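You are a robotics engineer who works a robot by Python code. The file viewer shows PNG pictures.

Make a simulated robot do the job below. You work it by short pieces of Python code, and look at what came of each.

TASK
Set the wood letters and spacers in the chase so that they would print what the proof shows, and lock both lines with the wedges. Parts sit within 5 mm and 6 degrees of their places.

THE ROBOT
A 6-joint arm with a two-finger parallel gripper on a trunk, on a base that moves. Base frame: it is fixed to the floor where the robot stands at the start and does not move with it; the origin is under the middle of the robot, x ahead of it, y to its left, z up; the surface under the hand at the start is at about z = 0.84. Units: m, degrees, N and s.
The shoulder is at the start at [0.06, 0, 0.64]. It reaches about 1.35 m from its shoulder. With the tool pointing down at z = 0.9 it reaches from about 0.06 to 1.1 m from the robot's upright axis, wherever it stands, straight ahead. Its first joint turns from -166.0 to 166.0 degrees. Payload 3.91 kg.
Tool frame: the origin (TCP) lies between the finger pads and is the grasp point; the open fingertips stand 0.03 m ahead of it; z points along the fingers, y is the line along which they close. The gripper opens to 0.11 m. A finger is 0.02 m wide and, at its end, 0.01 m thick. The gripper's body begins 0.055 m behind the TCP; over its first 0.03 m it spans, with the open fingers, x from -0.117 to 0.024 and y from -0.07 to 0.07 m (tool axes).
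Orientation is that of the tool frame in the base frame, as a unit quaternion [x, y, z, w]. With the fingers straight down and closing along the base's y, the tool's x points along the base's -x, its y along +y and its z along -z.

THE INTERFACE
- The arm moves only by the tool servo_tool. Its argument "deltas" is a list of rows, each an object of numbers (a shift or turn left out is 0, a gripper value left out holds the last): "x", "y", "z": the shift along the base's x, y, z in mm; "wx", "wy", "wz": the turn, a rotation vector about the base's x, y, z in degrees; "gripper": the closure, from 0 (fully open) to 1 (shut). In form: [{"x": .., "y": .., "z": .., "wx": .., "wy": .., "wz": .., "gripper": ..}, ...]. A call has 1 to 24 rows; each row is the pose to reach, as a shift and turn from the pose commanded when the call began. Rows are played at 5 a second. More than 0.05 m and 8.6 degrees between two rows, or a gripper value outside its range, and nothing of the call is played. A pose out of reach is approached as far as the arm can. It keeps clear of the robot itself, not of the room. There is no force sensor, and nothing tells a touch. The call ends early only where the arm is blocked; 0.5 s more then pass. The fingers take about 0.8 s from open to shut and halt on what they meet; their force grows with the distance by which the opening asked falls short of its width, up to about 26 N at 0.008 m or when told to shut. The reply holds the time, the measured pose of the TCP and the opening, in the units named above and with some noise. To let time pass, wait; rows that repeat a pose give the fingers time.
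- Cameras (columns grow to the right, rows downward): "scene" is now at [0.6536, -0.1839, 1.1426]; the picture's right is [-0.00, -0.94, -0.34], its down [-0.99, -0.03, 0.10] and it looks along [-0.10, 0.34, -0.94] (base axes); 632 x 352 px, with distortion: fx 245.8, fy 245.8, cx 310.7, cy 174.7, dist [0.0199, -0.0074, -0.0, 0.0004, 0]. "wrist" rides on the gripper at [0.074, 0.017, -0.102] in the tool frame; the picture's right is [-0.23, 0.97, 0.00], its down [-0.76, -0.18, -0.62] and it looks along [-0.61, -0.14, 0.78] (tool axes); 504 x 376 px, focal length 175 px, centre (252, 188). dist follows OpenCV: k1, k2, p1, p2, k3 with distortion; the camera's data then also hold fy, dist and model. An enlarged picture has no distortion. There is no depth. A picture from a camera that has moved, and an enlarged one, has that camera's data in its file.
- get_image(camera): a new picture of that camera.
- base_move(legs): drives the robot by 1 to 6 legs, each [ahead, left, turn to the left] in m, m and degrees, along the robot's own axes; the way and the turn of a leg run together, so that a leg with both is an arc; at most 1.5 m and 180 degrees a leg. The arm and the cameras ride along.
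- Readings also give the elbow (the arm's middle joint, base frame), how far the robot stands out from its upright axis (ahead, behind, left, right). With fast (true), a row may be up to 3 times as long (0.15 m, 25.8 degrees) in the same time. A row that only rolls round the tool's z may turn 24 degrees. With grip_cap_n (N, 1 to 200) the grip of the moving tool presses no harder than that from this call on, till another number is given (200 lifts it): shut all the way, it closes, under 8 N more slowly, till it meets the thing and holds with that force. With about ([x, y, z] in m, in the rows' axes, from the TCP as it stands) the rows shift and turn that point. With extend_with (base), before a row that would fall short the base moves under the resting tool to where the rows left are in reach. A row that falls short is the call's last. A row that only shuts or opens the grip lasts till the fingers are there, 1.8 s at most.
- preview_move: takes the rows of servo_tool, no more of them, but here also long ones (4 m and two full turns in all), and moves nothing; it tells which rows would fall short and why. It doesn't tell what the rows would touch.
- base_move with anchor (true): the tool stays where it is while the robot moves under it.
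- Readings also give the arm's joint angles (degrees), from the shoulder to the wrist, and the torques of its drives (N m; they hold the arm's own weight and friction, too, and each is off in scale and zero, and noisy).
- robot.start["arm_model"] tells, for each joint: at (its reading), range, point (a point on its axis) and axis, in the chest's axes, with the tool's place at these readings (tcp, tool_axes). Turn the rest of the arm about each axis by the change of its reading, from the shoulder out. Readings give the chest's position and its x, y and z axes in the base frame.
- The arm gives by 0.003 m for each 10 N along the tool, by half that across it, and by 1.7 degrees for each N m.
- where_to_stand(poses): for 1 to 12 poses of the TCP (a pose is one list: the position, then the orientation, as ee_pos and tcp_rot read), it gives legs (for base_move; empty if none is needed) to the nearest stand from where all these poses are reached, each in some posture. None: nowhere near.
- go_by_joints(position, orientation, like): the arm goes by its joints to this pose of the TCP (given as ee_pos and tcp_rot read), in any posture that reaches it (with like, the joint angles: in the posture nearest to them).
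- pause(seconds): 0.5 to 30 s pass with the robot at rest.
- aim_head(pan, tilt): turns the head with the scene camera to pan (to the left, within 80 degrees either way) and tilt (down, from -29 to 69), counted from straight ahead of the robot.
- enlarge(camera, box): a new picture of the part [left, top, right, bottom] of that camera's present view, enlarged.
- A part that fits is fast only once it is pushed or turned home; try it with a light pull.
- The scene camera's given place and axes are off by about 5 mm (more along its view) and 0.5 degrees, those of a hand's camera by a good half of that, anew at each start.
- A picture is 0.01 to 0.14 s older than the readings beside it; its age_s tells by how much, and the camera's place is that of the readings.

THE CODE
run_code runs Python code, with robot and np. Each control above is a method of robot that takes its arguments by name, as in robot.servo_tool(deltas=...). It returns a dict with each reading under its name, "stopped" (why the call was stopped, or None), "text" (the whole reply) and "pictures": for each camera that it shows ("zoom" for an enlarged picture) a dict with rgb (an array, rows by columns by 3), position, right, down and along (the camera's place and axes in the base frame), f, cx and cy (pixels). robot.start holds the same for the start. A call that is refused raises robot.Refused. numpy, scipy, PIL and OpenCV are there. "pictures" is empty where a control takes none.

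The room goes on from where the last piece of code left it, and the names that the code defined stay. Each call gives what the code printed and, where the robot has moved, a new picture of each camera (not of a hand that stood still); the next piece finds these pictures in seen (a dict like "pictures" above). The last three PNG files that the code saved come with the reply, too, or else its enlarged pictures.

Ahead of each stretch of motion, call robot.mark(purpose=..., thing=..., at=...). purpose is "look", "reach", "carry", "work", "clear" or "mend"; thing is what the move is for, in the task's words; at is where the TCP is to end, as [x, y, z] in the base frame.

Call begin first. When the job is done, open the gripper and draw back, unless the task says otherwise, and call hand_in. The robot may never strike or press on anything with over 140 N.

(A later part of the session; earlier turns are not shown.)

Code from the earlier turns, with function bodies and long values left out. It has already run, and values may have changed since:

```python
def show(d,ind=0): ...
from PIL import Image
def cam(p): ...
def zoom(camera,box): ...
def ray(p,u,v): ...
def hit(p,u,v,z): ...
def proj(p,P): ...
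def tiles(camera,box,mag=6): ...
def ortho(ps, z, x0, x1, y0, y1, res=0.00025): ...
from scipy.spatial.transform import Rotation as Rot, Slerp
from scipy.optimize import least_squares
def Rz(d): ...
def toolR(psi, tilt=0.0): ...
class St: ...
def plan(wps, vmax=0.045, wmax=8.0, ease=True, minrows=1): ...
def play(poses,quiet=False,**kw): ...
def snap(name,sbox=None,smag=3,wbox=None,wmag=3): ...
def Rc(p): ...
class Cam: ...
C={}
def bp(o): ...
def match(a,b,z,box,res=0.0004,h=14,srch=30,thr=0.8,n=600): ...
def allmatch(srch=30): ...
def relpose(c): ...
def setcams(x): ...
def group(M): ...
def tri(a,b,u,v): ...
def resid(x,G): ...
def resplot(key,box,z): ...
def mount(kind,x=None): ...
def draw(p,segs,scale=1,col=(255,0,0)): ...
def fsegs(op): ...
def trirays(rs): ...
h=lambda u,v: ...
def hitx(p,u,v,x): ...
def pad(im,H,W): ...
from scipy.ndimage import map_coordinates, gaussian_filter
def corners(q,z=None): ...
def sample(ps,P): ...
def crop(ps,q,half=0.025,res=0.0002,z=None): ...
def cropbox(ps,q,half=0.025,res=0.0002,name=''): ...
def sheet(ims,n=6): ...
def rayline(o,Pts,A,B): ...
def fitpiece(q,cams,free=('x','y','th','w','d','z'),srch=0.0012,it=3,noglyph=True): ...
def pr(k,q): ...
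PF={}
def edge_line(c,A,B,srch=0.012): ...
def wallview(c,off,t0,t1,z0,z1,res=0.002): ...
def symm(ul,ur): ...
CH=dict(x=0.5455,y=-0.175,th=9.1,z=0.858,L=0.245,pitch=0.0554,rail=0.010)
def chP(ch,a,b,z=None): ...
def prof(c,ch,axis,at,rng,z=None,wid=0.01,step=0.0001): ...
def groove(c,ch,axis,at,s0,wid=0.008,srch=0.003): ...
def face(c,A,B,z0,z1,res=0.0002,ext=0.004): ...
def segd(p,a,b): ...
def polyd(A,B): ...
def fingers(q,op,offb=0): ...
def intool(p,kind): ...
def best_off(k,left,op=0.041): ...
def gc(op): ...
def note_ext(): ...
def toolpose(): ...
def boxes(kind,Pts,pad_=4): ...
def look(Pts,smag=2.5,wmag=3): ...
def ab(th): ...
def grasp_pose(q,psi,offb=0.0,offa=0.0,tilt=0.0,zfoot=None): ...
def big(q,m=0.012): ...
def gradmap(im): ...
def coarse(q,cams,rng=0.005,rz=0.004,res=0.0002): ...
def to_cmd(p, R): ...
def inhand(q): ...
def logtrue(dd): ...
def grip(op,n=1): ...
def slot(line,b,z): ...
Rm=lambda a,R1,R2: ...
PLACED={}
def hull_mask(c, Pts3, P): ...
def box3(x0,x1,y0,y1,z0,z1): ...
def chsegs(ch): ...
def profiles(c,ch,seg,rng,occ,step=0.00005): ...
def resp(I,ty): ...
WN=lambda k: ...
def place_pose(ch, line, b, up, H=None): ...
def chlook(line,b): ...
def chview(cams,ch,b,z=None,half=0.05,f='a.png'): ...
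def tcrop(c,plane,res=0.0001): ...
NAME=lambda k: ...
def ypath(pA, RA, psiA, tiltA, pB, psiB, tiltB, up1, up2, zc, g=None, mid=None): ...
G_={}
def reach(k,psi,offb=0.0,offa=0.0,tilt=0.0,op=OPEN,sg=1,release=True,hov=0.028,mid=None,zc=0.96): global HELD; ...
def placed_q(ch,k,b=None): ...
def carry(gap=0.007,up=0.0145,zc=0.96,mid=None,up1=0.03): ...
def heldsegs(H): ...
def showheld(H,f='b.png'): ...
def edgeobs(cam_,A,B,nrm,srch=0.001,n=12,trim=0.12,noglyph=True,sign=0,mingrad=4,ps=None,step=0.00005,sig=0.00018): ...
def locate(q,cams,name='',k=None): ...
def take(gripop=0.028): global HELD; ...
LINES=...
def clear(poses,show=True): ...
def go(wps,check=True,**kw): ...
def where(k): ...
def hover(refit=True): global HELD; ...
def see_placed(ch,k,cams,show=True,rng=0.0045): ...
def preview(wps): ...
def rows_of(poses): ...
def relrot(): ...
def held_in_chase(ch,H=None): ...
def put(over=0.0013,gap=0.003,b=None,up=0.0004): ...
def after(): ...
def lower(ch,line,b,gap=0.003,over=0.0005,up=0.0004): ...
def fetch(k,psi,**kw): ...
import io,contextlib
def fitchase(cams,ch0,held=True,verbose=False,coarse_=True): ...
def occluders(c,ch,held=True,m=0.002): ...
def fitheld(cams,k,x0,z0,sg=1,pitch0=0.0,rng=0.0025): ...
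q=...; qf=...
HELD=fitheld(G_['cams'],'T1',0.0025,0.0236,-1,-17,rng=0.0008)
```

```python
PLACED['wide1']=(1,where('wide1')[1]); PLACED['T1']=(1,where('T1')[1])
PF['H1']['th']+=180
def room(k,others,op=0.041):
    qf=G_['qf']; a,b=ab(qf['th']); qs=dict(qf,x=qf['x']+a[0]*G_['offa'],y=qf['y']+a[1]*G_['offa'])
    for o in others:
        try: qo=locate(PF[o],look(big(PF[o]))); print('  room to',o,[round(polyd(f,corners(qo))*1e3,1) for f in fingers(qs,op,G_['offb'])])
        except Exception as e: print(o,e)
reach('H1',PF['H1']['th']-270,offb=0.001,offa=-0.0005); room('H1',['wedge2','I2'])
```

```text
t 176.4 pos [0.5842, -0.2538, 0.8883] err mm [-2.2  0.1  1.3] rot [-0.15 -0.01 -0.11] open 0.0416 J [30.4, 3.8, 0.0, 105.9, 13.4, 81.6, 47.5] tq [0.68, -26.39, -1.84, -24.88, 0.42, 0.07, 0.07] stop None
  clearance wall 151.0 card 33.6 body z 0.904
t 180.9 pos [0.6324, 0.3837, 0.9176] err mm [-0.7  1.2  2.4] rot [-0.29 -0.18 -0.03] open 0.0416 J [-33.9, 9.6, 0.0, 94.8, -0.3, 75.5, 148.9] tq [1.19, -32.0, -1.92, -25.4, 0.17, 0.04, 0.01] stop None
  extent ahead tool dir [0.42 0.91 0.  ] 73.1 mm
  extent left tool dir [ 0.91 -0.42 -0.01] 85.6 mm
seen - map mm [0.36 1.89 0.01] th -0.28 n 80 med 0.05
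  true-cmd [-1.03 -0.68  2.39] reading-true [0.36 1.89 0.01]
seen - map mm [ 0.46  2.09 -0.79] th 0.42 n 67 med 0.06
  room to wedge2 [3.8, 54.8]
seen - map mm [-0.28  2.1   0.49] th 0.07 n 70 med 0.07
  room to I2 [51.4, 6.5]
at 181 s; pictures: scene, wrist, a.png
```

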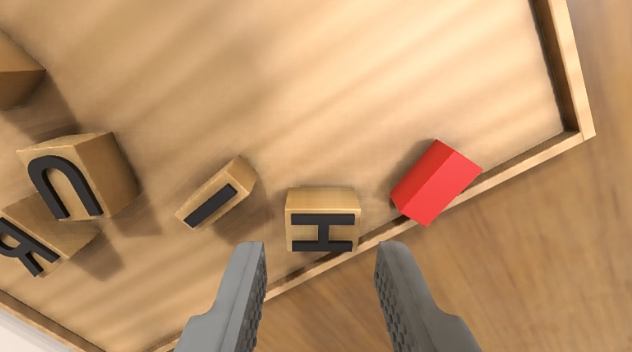

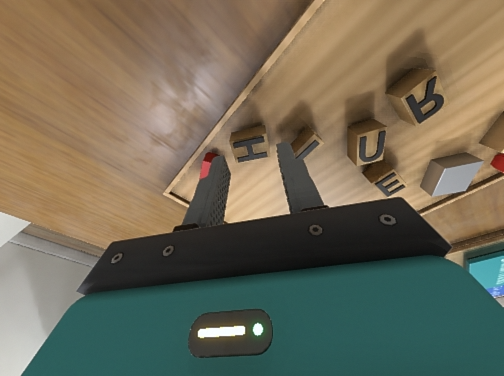

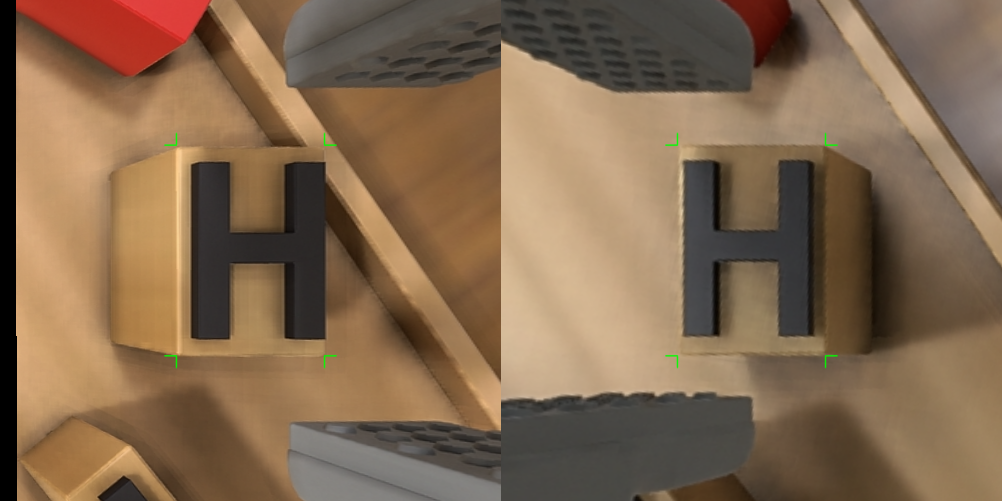

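```python
take(); carry(); showheld(HELD)
```

```text
t 182.7 pos [0.6313, 0.3837, 0.8893] err mm [-1.   1.3  1.7] rot [ 0.03  0.16 -0.19] open 0.0334 J [-33.8, 10.0, 0.0, 97.2, 0.4, 72.7, 149.0] tq [1.66, -30.81, -1.55, -25.14, 0.11, -0.04, -0.01] stop None
  clearance wall 151.2 card 134.3 body z 0.940
t 186.9 pos [0.6053, 0.0903, 0.9629] err mm [-0.5  2.   2.9] rot [-0.02 -0.23 -0.21] open 0.0334 J [-9.4, -4.1, 0.0, 105.7, 0.0, 78.0, 18.6] tq [1.0, -18.17, -1.8, -26.46, -0.01, -0.22, 0.08] stop None
t 190.3 pos [0.5776, -0.2108, 0.9011] err mm [-1.3  0.6  1.2] rot [-0.17  0.15 -0.02] open 0.0334 J [22.2, -2.4, 0.0, 110.3, 0.0, 72.0, -121.1] tq [1.37, -19.12, -1.79, -25.69, 0.35, 0.03, 0.03] stop None
  extent ahead tool dir [ 0.16 -0.99 -0.  ] 66.0 mm
  extent right tool dir [0.99 0.16 0.  ] 101.0 mm
chase seen-map a,b,z [-0.97 -0.58 -1.08] th 0.06 n 85 0
  check on line 2 (a,b,z,n): [('C', -0.23, -1.17, 1.36, 89), ('I1', 0.03, -0.57, 1.13, 79)]
held x 1.13 z 22.37 (expected 1.00 21.30)
foot a 27.55 b -40.31 up 13.21  yaw -0.08 lean -0.17 -0.15; tips over rail 16.85 (3.64 when down)
  T1: a 0.45 b-nominal -0.35 th -0.03 n 51 med 0.06
at 190 s; pictures: scene, wrist, a.png, b.png
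```

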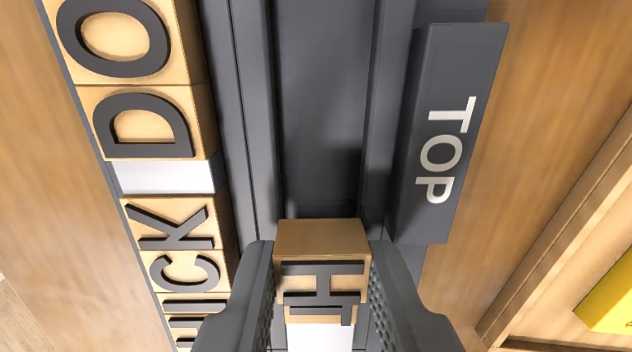

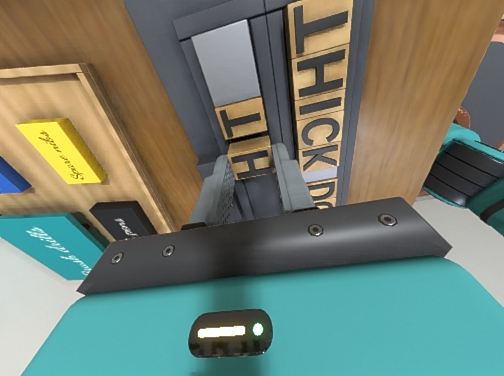

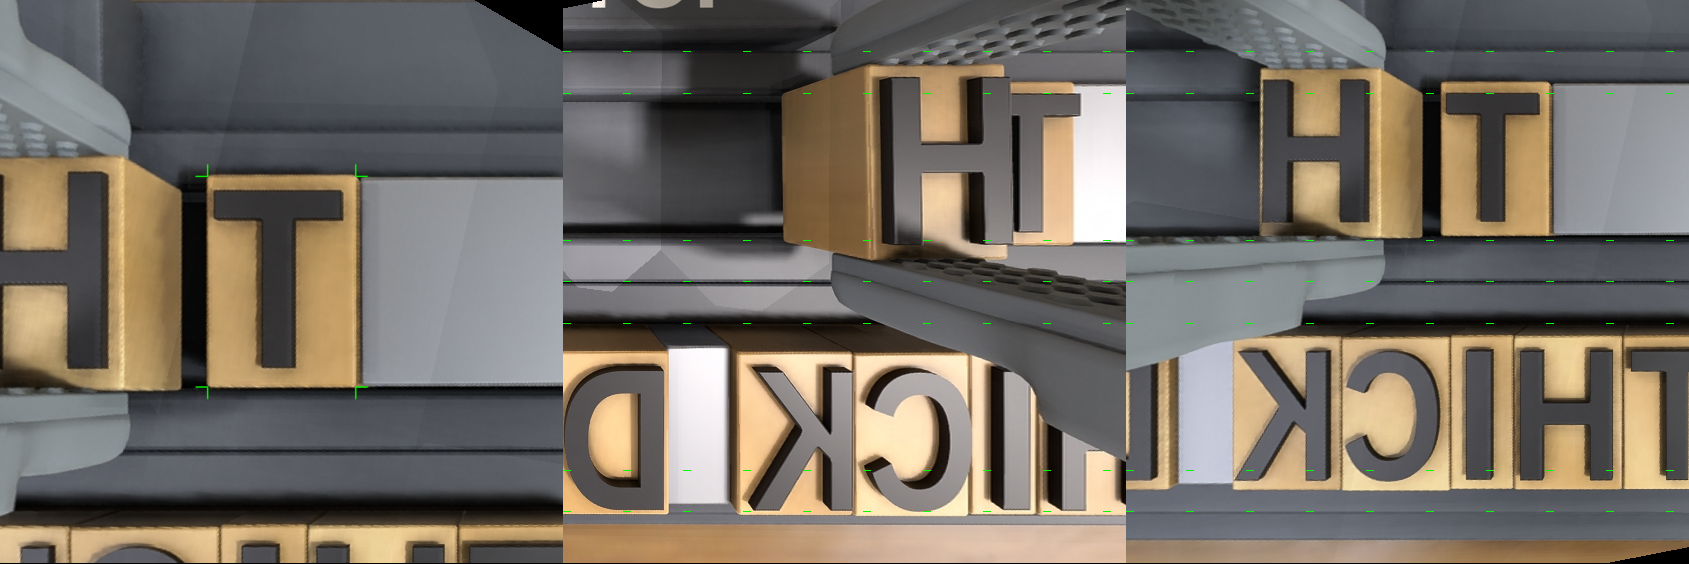

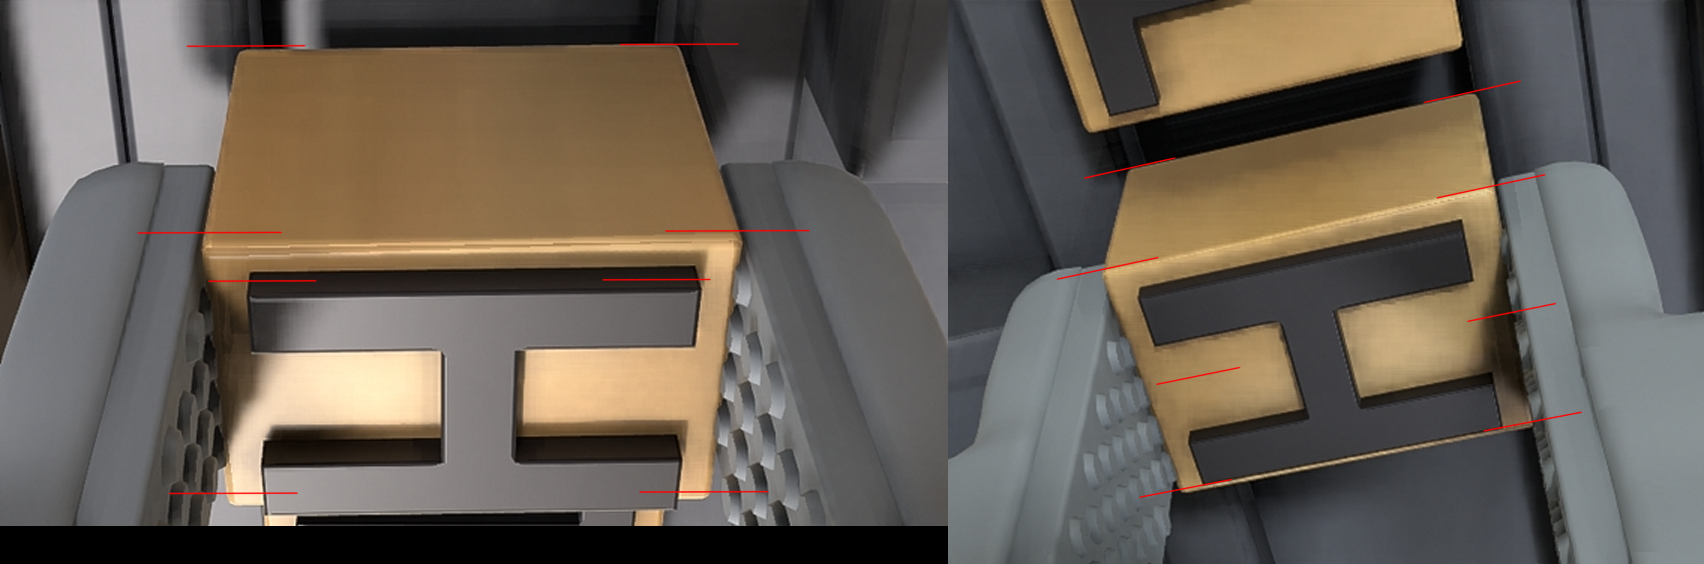

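```python
_fitchase2=fitchase
def fitchase(cams,ch0,held=True,verbose=False,coarse_=True):
    with contextlib.redirect_stdout(io.StringIO()): ch=_fitchase2(cams,ch0,held,verbose,coarse_)
    a,b=ab(ch['th']); p,R=cams[0].tool; bt=(p-[ch['x'],ch['y'],0])@b; out=[]
    if (p-[ch['x'],ch['y'],0])@a>0:
        ks=sorted([k for k in LINES[2] if k in PLACED and k[0].isupper()],key=lambda k:abs(PLACED[k][1]-bt+0.0))[:4]
        for k in ks:
            q=placed_q(ch,k)
            try:
                qf=fitpiece(coarse(q,cams,rng=0.003,rz=0.0025),cams,free=('x','y','th','z'),srch=0.0008); dd=np.array([qf[i]-q[i] for i in 'xyz'])
                if qf['n']>62: out.append((k,round(dd@a*1e3,2),round(dd@b*1e3,2),round(dd[2]*1e3,2),qf['n']))
            except Exception as e: pass
        if len(out)>=2:
            dz=np.median([o[3] for o in out])-0.15; ch['z']+=dz*1e-3
    d=np.array([ch[i]-ch0[i] for i in 'xyz']); print('chase seen-map a,b,z',np.round([d@a*1e3,d@b*1e3,d[2]*1e3],2),'th',round(ch['th']-ch0['th'],2),'n',ch['na'],ch['nb'],out)
    return ch
hover(refit=False)
# label's front face
P=chP(G_['ch'],0.055,-0.02); Image.fromarray(np.hstack([crop(c.cur(),dict(x=P[0],y=P[1],th=CH['th'],z=G_['ch']['z']),0.03,0.0001) for c in look([chP(CH,a,b) for a in(.03,.08) for b in(-.05,.01)],4,4)])).save('b.png')
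```

```text
chase seen-map a,b,z [-0.97 -0.6   0.02] th 0.06 n 85 0 [('C', -0.25, -1.15, 1.37, 91), ('K', -0.08, -1.32, 1.31, 93), ('I1', 0.03, -0.55, 1.13, 79), ('H2', -0.05, -0.31, 1.19, 72)]
foot a 27.55 b -40.29 up 12.12  yaw -0.08 lean -0.17 -0.15; tips over rail 15.76 (3.64 when down)
  T1: a 0.40 b-nominal -0.64 th -0.04 n 51 med 0.00
at 190 s; pictures: a.png, b.png
```

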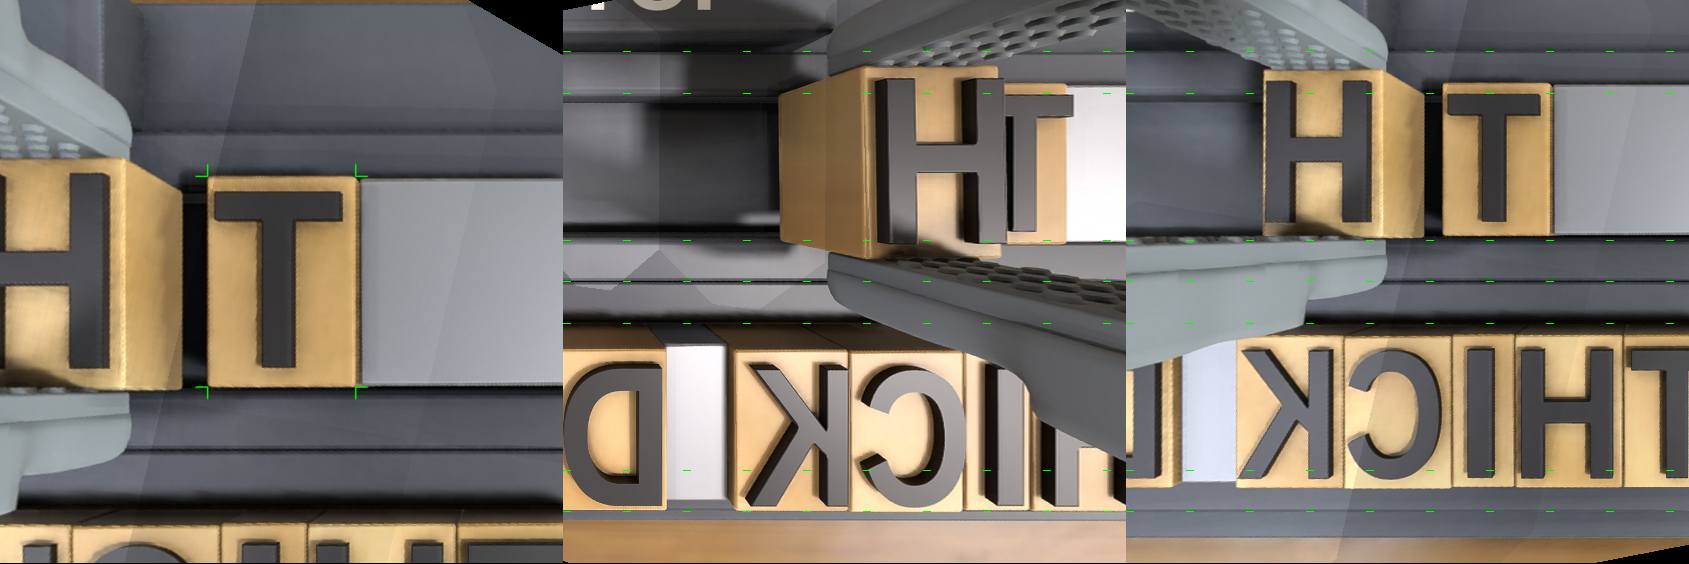

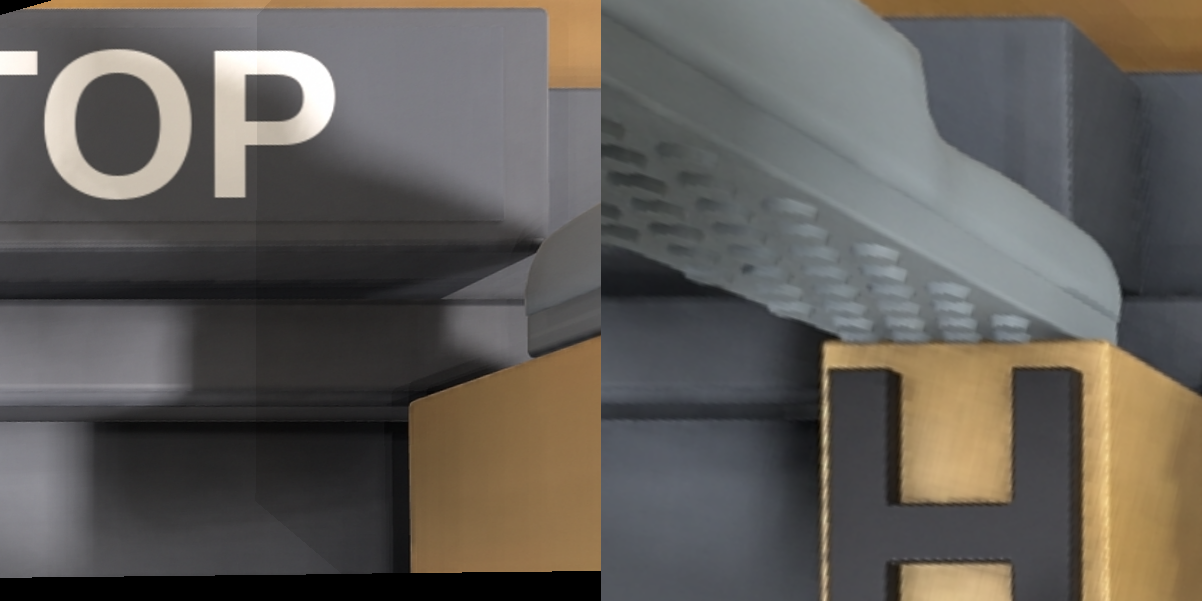

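```python
assert put(up=0.0001)
Image.open('b.png').save('d.png'); OPEN=0.038
fetch('I2',PF['I2']['th']+90,offb=0.0043,op=0.0415)
```

```text
t 191.7 pos [0.5786, -0.2195, 0.8908] err mm [-1.6  0.2  2.9] rot [0.16 0.01 0.07] open 0.0334 J [23.1, -1.7, 0.0, 110.9, 0.5, 70.7, -122.5] tq [3.17, -18.92, -1.61, -25.2, -1.24, -0.42, 0.05] stop None
chase seen-map a,b,z [-0.31 -1.52  1.1 ] th -0.02 n 98 4 [('C', -0.21, -0.75, 0.97, 87), ('I1', 0.01, -0.16, 0.74, 78), ('K', -0.04, -0.89, 0.95, 82), ('H2', -0.1, 0.11, 0.76, 67)]
foot a 27.75 b -47.18 up 0.71  yaw 0.10 lean 0.19 0.31; tips over rail 4.33 (3.62 when down)
  T1: a 0.41 b-nominal -0.67 th 0.14 n 42 med 0.01
  gap to the part before 0.19
t 193.6 pos [0.5798, -0.2193, 0.889] err mm [-0.4  0.4  1.1] rot [0.16 0.01 0.07] open 0.0385 J [23.1, -1.7, 0.0, 111.0, 0.6, 70.6, -122.5] tq [0.84, -20.42, -1.95, -25.0, 0.18, -0.08, 0.06] stop None
  clearance wall 131.3 card 127.5 body z 0.942
t 198.0 pos [0.6691, 0.3555, 0.9189] err mm [-1.   1.3  3.7] rot [-0.14 -0.18  0.22] open 0.0413 J [-30.3, 11.0, 0.0, 92.8, -0.2, 75.9, -73.7] tq [1.32, -33.61, -1.96, -25.78, 0.37, -0.09, -0.01] stop None
  extent ahead tool dir [ 0.24 -0.97  0.  ] 64.5 mm
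  extent left tool dir [-0.97 -0.24 -0.  ] 117.9 mm
seen - map mm [ 0.17  1.84 -0.2 ] th -0.14 n 97 med 0.07
  true-cmd [-1.13 -0.53  3.9 ] reading-true [ 0.17  1.84 -0.2 ]
t 200.4 pos [0.6695, 0.3551, 0.8875] err mm [0.1 1.2 1.4] rot [ 0.07  0.09 -0.  ] open 0.0333 J [-30.2, 11.5, 0.0, 95.3, 0.2, 73.0, -73.5] tq [0.8, -33.32, -2.01, -25.76, 0.3, -0.21, 0.03] stop None
  clearance wall 131.4 card 153.5 body z 0.940
t 204.6 pos [0.5739, -0.189, 0.9024] err mm [-1.5  0.3  2.5] rot [ 0.24  0.1  -0.02] open 0.0333 J [20.2, -3.4, 0.0, 111.3, 0.1, 72.1, -119.4] tq [0.96, -18.38, -2.02, -25.16, 0.33, -0.08, 0.06] stop None
  extent ahead tool dir [ 0.16 -0.99 -0.  ] 65.6 mm
chase seen-map a,b,z [-0.72 -0.    0.18] th -0.0 n 96 0 [('K', -0.14, -1.85, 1.29, 85), ('D', -0.31, -1.43, 0.97, 68), ('C', -0.29, -1.66, 1.31, 81)]
held x 3.86 z 21.16 (expected 4.30 21.30)
foot a 27.22 b -21.19 up 14.44  yaw -0.01 lean -0.06 0.25; tips over rail 16.87 (2.43 when down)
  H1: a 0.03 b-nominal -1.26 th -0.04 n 50 med 0.00
at 205 s; pictures: scene, wrist, c.png, a.png, b.png
```

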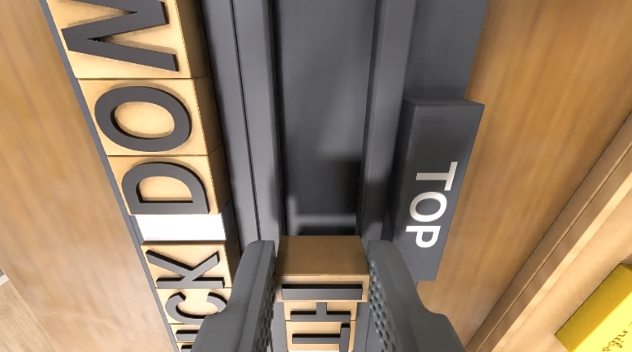

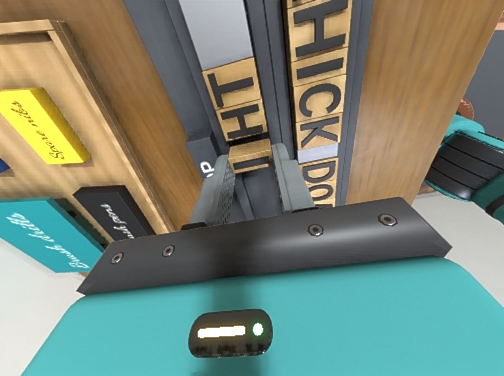

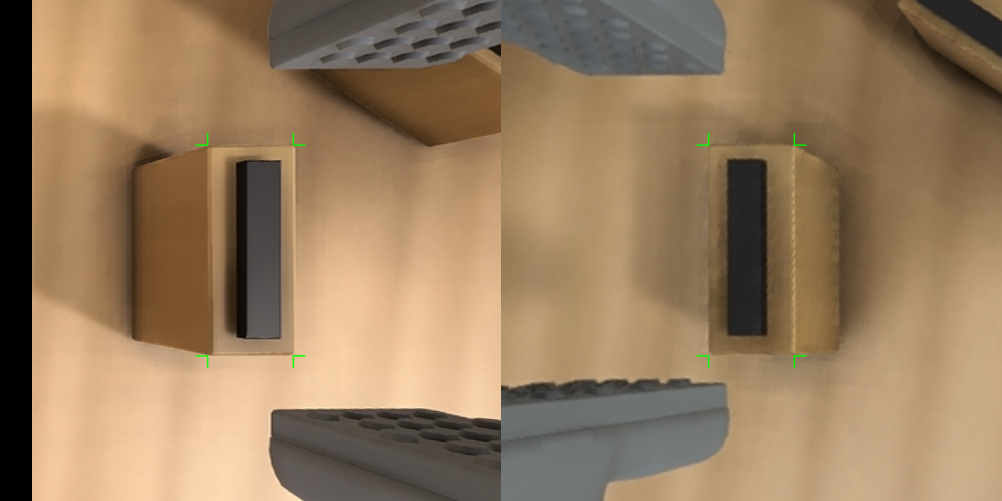

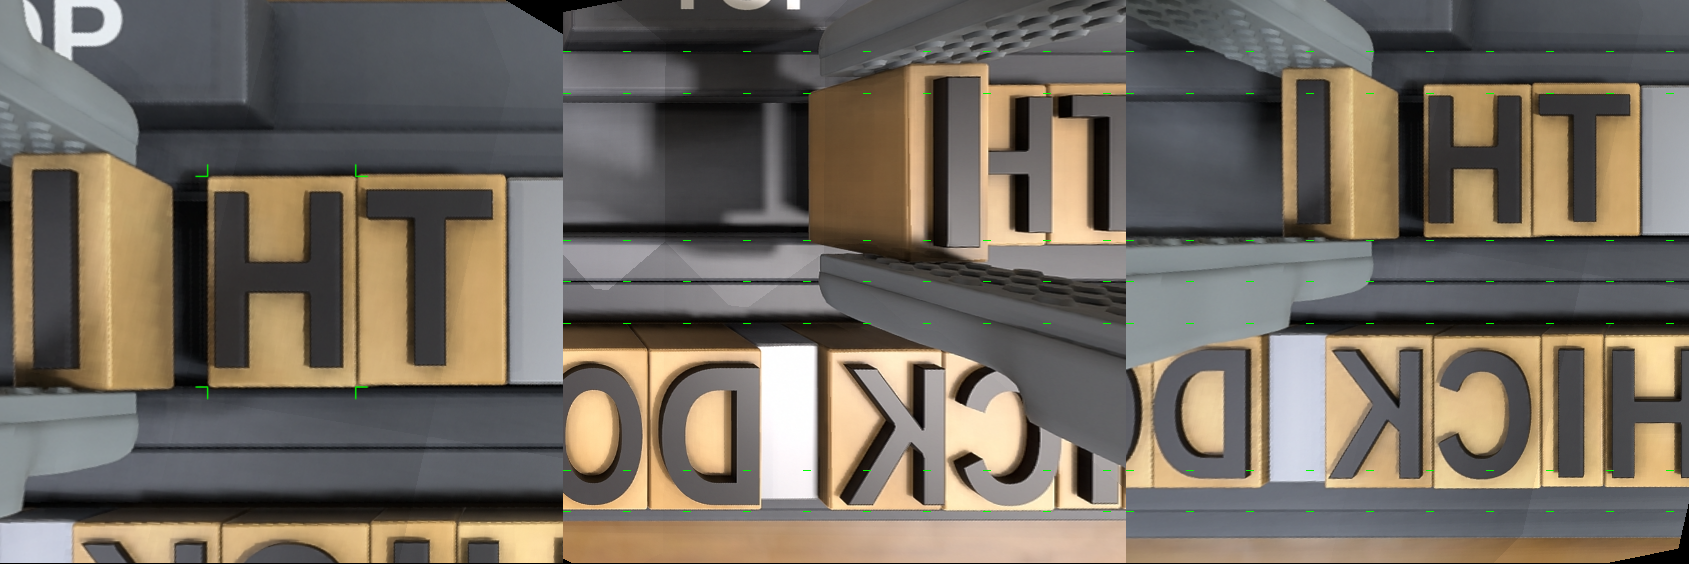

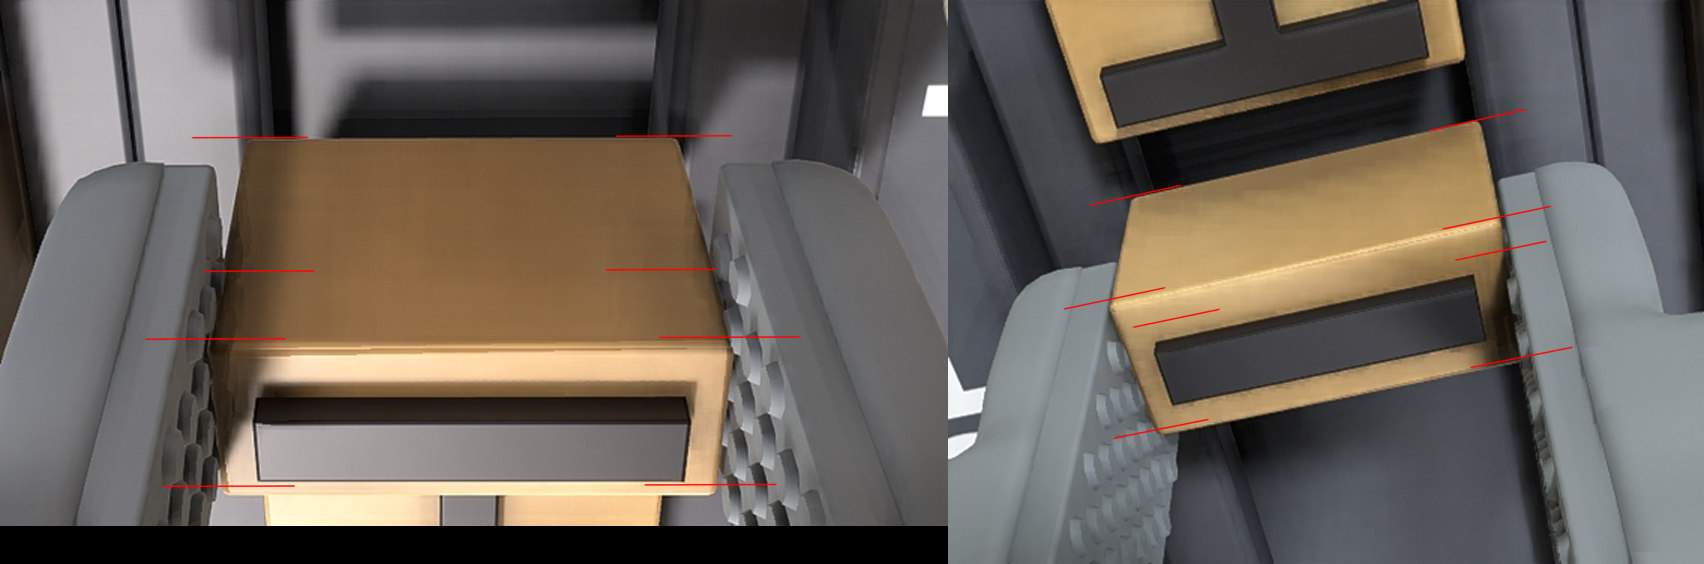

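```python
assert put(over=0.001,up=0.0002)
fetch('N2',PF['N2']['th']+90,offb=0.0005,op=0.0415)
```

```text
t 205.8 pos [0.5769, -0.1962, 0.8893] err mm [-0.2  1.6  3.7] rot [ 0.15  0.17 -0.03] open 0.0333 J [20.8, -2.7, 0.0, 112.2, -0.2, 70.4, -119.9] tq [1.91, -19.22, -1.69, -26.07, -0.56, -0.43, 0.03] stop None
chase seen-map a,b,z [1.35 0.   1.49] th -0.02 n 80 0 [('K', -0.08, -1.32, 1.44, 79), ('C', -0.25, -1.42, 1.34, 76)]
foot a 27.68 b -29.00 up -0.13  yaw 0.00 lean -0.09 -0.07; tips over rail 2.31 (2.44 when down)
  H1: a 0.04 b-nominal -1.18 th 0.13 n 51 med 0.06
  gap to the part before -0.12
t 206.6 pos [0.5762, -0.198, 0.8882] err mm [-0.9 -0.2  2.6] rot [ 0.22  0.26 -0.03] open 0.0381 J [20.9, -2.7, 0.0, 112.1, -0.1, 70.5, -119.9] tq [1.34, -19.27, -1.93, -25.09, 0.22, -0.11, 0.02] stop None
  clearance wall 204.0 card 146.5 body z 0.939
t 209.9 pos [0.5875, 0.1636, 0.9173] err mm [-0.4  1.5  2.1] rot [-0.04 -0.16  0.35] open 0.0421 J [-17.2, -3.4, 0.0, 109.8, 0.0, 73.4, -41.3] tq [1.55, -19.14, -1.66, -25.48, 0.35, -0.24, 0.02] stop None
  extent ahead tool dir [-0.52 -0.85  0.  ] 89.4 mm
seen - map mm [0.31 1.74 0.57] th -0.94 n 75 med 0.07
  true-cmd [-0.71 -0.24  1.54] reading-true [0.31 1.74 0.57]
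t 211.9 pos [0.5878, 0.1621, 0.8899] err mm [1.  0.6 1.4] rot [-0.15 -0.21  0.06] open 0.0331 J [-17.2, -2.9, 0.0, 112.1, -0.1, 70.7, -39.8] tq [0.68, -19.54, -1.91, -25.3, 0.11, -0.12, 0.06] stop None
  clearance wall 203.3 card 166.6 body z 0.940
t 215.3 pos [0.572, -0.1734, 0.9032] err mm [-1.   0.9  3.3] rot [ 0.16  0.01 -0.02] open 0.0331 J [18.8, -4.2, 0.0, 112.1, 0.2, 71.9, -117.8] tq [0.8, -18.04, -1.66, -25.2, 0.24, -0.12, 0.05] stop None
  extent ahead tool dir [ 0.16 -0.99 -0.  ] 63.5 mm
chase seen-map a,b,z [ 0.18 -0.    1.47] th 0.15 n 91 0 [('D', -0.41, -1.04, -0.21, 77), ('K', -0.15, -1.11, 0.37, 84), ('O', -0.17, -0.99, 0.21, 78), ('C', -0.39, -1.3, 0.26, 72)]
held x 0.60 z 22.96 (expected 0.50 21.30)
foot a 26.96 b -2.36 up 12.16  yaw -0.17 lean 0.01 0.16; tips over rail 16.40 (4.24 when down)
  I2: a -0.11 b-nominal -0.95 th -0.06 n 51 med 0.01
at 215 s; pictures: scene, wrist, c.png, a.png, b.png
```

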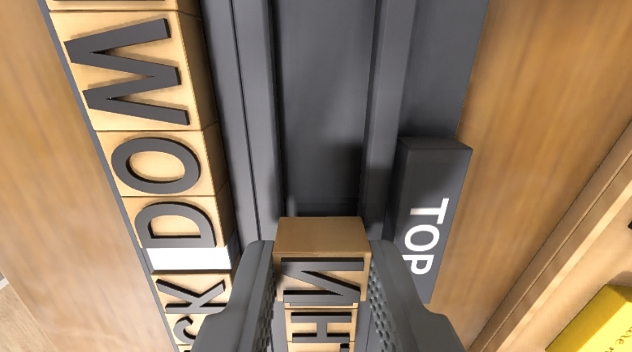

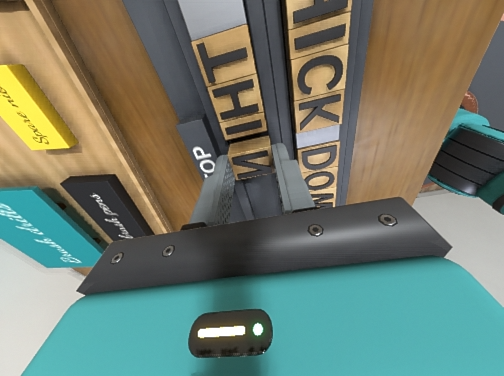

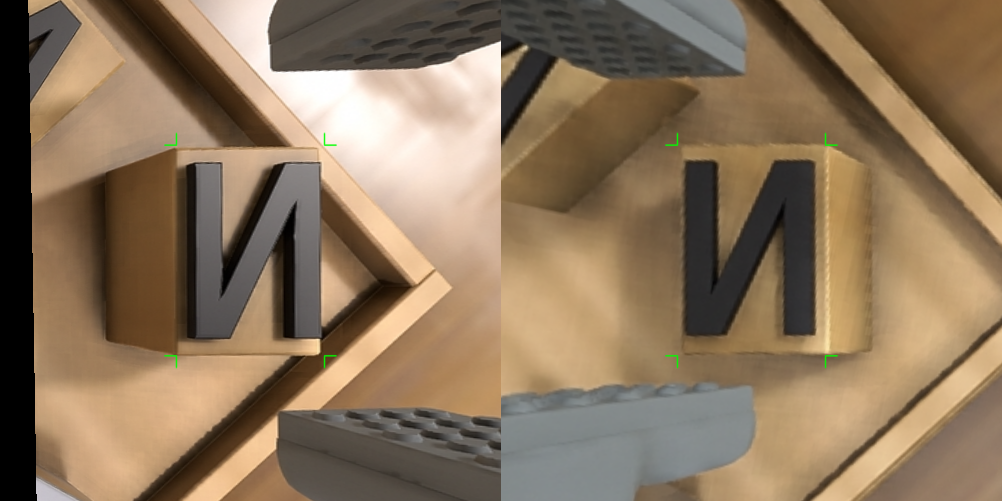

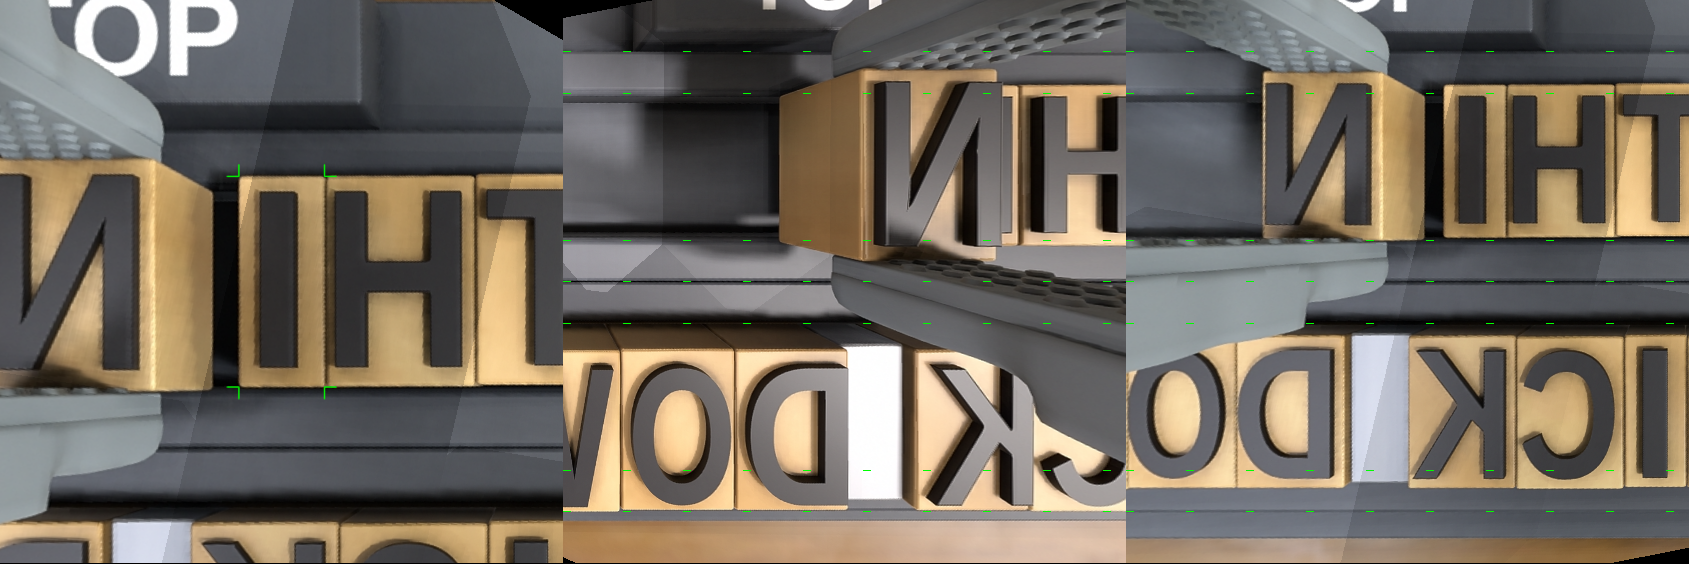

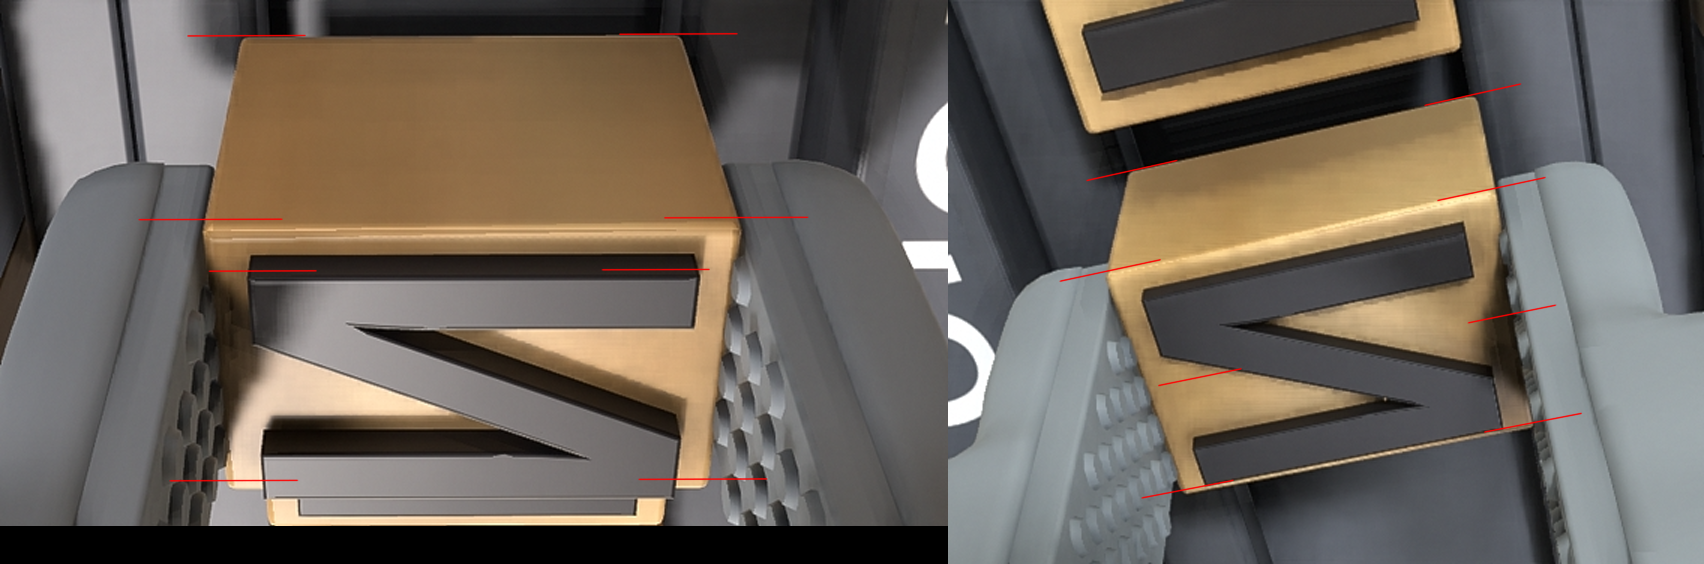

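```python
assert put(over=0.001,up=0.0002)
fetch('narrow1',PF['narrow1']['th']+90,offb=0.0043,op=0.0415)
```

```text
t 216.6 pos [0.5739, -0.1811, 0.8907] err mm [-1.   1.2  2.8] rot [ 0.25 -0.06  0.14] open 0.0331 J [19.5, -3.5, 0.0, 112.7, 0.0, 70.6, -118.9] tq [2.36, -18.12, -1.68, -25.24, -0.68, -0.25, 0.0] stop None
chase seen-map a,b,z [ 0.05 -0.   -0.64] th -0.09 n 101 0 [('K', -0.23, -1.55, 0.92, 75), ('D', -0.37, -1.12, 0.67, 72), ('C', -0.27, -1.46, 1.25, 67), ('O', -0.16, -1.18, 0.95, 74)]
foot a 27.62 b -10.29 up 0.30  yaw 0.24 lean 0.09 0.07; tips over rail 4.55 (4.25 when down)
  I2: a 0.01 b-nominal -1.52 th 0.22 n 51 med 0.04
  gap to the part before -0.07
t 217.3 pos [0.5741, -0.1827, 0.8903] err mm [-0.8 -0.4  2.4] rot [0.24 0.1  0.14] open 0.0383 J [19.5, -3.4, 0.0, 112.7, 0.0, 70.7, -118.9] tq [1.05, -18.47, -2.18, -24.99, 0.25, -0.11, 0.0] stop None
  clearance wall 248.5 card 160.8 body z 0.941
t 221.0 pos [0.5692, 0.2213, 0.9175] err mm [-0.3  1.2  2.1] rot [-0.04  0.16 -0.16] open 0.0412 J [-23.5, -3.1, 0.0, 109.4, -0.1, 73.5, -94.7] tq [1.4, -18.94, -1.68, -25.46, 0.36, -0.11, 0.0] stop None
  extent ahead tool dir [ 0.47 -0.88 -0.  ] 64.6 mm
  extent left tool dir [-0.88 -0.47 -0.  ] 115.9 mm
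seen - map mm [ 0.05  0.99 -0.6 ] th -0.2 n 99 med 0.08
  true-cmd [-0.35  0.23  2.7 ] reading-true [ 0.05  0.99 -0.6 ]
t 223.0 pos [0.5672, 0.2195, 0.891] err mm [-0.9  0.4  3.5] rot [-0.06 -0.1  -0.12] open 0.0333 J [-23.4, -2.8, 0.0, 112.0, -0.1, 70.4, -94.8] tq [0.64, -17.93, -2.0, -24.8, 0.56, 0.16, -0.02] stop None
  clearance wall 250.4 card 186.2 body z 0.940
t 226.5 pos [0.5689, -0.1513, 0.9023] err mm [-0.5  0.5  2.4] rot [0.16 0.01 0.07] open 0.0333 J [16.7, -5.1, 0.0, 113.1, 0.2, 71.9, -116.0] tq [0.78, -17.69, -1.53, -25.05, 0.32, -0.13, 0.04] stop None
  extent ahead tool dir [ 0.16 -0.99 -0.  ] 62.6 mm
chase seen-map a,b,z [0.81 0.   0.52] th -0.01 n 108 0 [('D', -0.04, -0.93, 1.29, 79), ('O', -0.29, -0.72, 0.83, 87), ('W', -0.56, -0.82, 0.94, 85), ('K', -0.18, -0.83, 1.13, 74)]
held x 3.74 z 25.45 (expected 4.30 23.30)
foot a 26.77 b 16.88 up 11.72  yaw 0.08 lean 0.01 0.16; tips over rail 16.45 (4.74 when down)
  N2: a -0.05 b-nominal -0.42 th 0.04 n 48 med 0.01
at 227 s; pictures: scene, wrist, c.png, a.png, b.png
```

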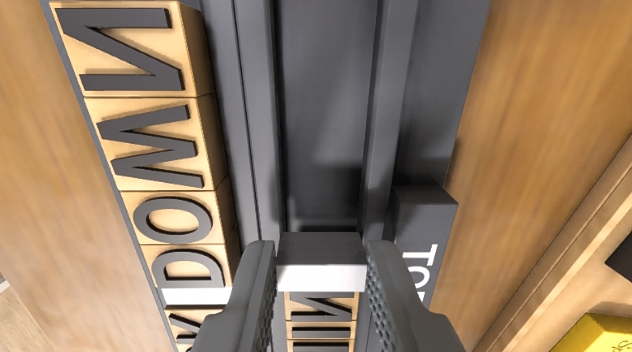

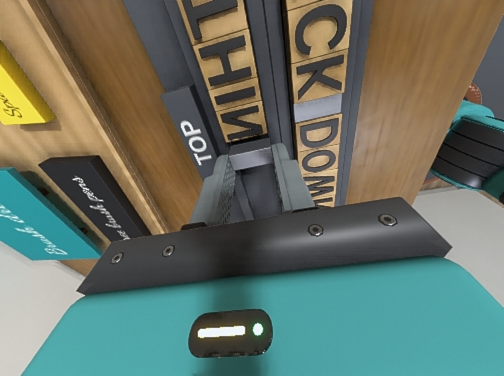

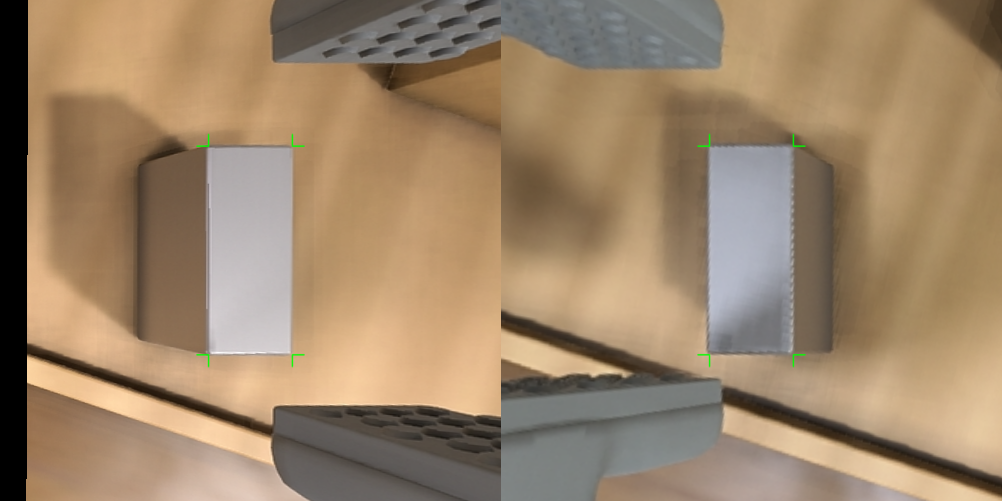

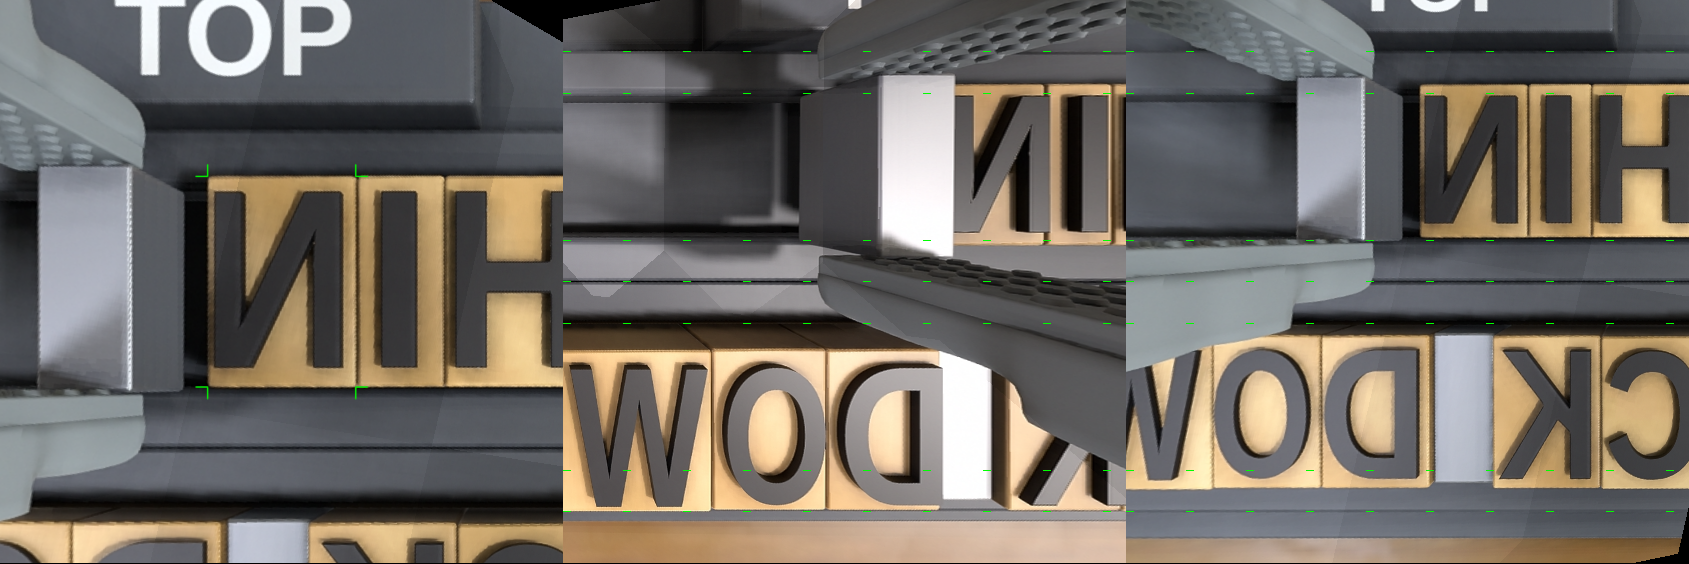

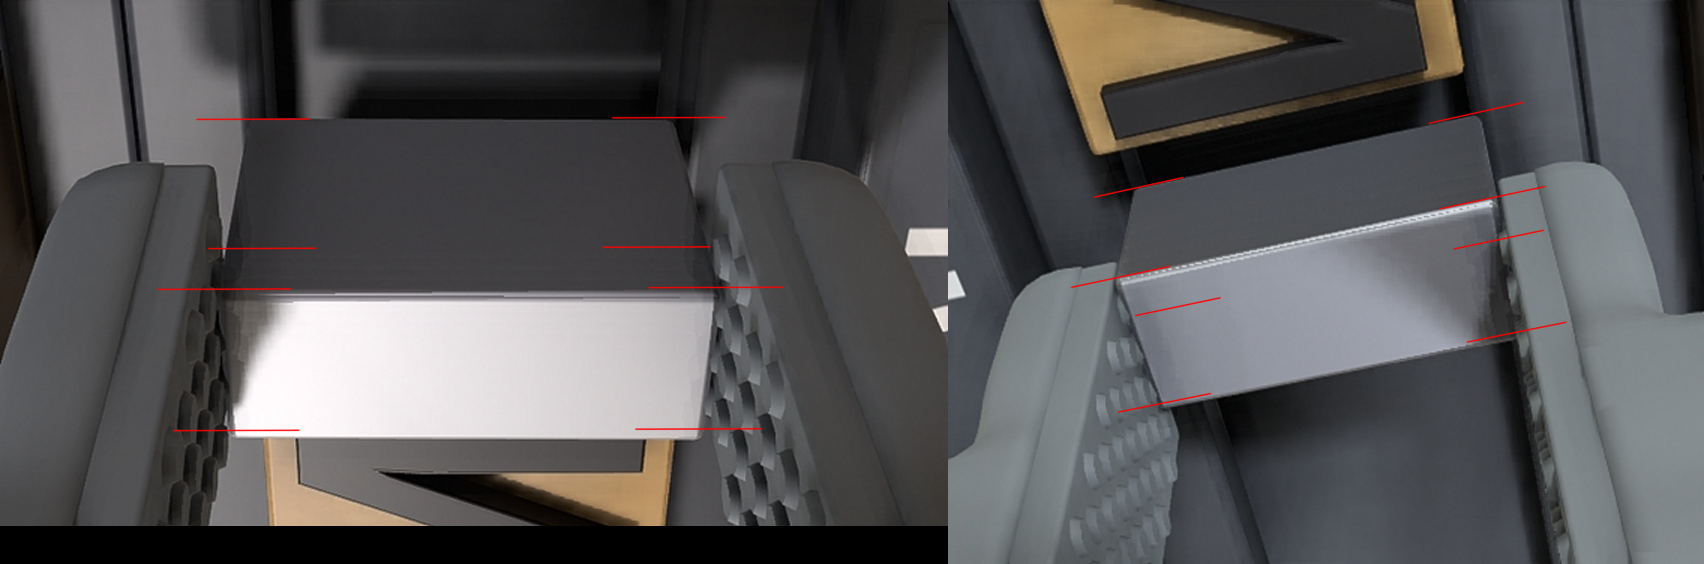

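```python
assert put(over=0.0007,up=0.0002)
fetch('U',PF['U']['th']+90,offb=0.001,op=0.0415)
```

```text
t 227.9 pos [0.5698, -0.1583, 0.8915] err mm [-1.6  0.9  3.1] rot [-0.    0.    0.15] open 0.0333 J [17.2, -4.5, 0.0, 113.7, -0.2, 70.6, -116.4] tq [1.1, -17.7, -1.72, -25.59, 0.13, 0.0, 0.05] stop None
chase seen-map a,b,z [-0.95  0.    0.8 ] th 0.03 n 90 0 [('D', -0.18, -1.0, 0.26, 82), ('O', -0.36, -0.63, -0.05, 80), ('K', -0.49, -0.74, -0.37, 68), ('W', -0.6, -0.76, 0.1, 72)]
foot a 27.49 b 9.57 up 0.14  yaw 0.05 lean -0.01 -0.16; tips over rail 4.86 (4.71 when down)
  N2: a -0.06 b-nominal 0.15 th -0.13 n 34 med 0.02
  gap to the part before -0.88
t 228.8 pos [0.572, -0.1587, 0.8912] err mm [0.6 0.5 2.8] rot [-0.09  0.07  0.15] open 0.0382 J [17.2, -4.4, 0.0, 113.6, -0.2, 70.7, -116.3] tq [1.38, -17.7, -1.7, -25.45, 0.35, -0.05, -0.01] stop None
  clearance wall 73.3 card 181.3 body z 0.942
t 232.7 pos [0.7182, 0.3178, 0.918] err mm [-1.   0.3  2.8] rot [-0.07  0.25 -0.01] open 0.0412 J [-25.8, 13.5, 0.0, 89.5, -0.1, 77.0, -134.8] tq [0.63, -35.43, -1.71, -25.26, 0.31, -0.09, 0.08] stop None
  extent ahead tool dir [ 0.94 -0.33 -0.  ] 92.4 mm
  extent left tool dir [-0.33 -0.94 -0.  ] 69.7 mm
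seen - map mm [ 0.93  1.99 -0.42] th 0.1 n 82 med 0.03
  true-cmd [-1.95 -1.71  3.22] reading-true [ 0.93  1.99 -0.42]
t 234.6 pos [0.7187, 0.3178, 0.8906] err mm [-0.7 -0.6  3.8] rot [-0.11  0.02 -0.23] open 0.033 J [-25.9, 13.8, 0.0, 92.1, -0.1, 73.5, -134.7] tq [0.99, -35.96, -1.74, -25.86, 0.14, 0.0, 0.05] stop None
  clearance wall 73.3 card 199.8 body z 0.940
t 238.5 pos [0.5664, -0.1365, 0.9033] err mm [-0.5 -0.2  3.4] rot [-0.1   0.24 -0.18] open 0.033 J [15.0, -5.7, 0.0, 113.6, -0.2, 72.2, -114.1] tq [0.96, -15.94, -2.08, -25.32, 0.24, -0.09, 0.05] stop None
  extent ahead tool dir [ 0.15 -0.99 -0.  ] 62.0 mm
chase seen-map a,b,z [1.2 0.  0.3] th -0.19 n 87 0 [('O', -0.29, -1.48, 0.75, 87), ('D', -0.09, -1.67, 1.21, 85), ('W', -0.59, -1.56, 0.79, 87), ('N1', -0.45, -1.76, 0.7, 73)]
held x 0.91 z 23.32 (expected 1.00 21.30)
foot a 25.94 b 34.64 up 13.08  yaw 0.01 lean -0.25 -0.06; tips over rail 17.69 (4.61 when down)
  narrow1: a 0.04 b-nominal -1.31 th -0.19 n 47 med 0.04
at 238 s; pictures: scene, wrist, c.png, a.png, b.png
```

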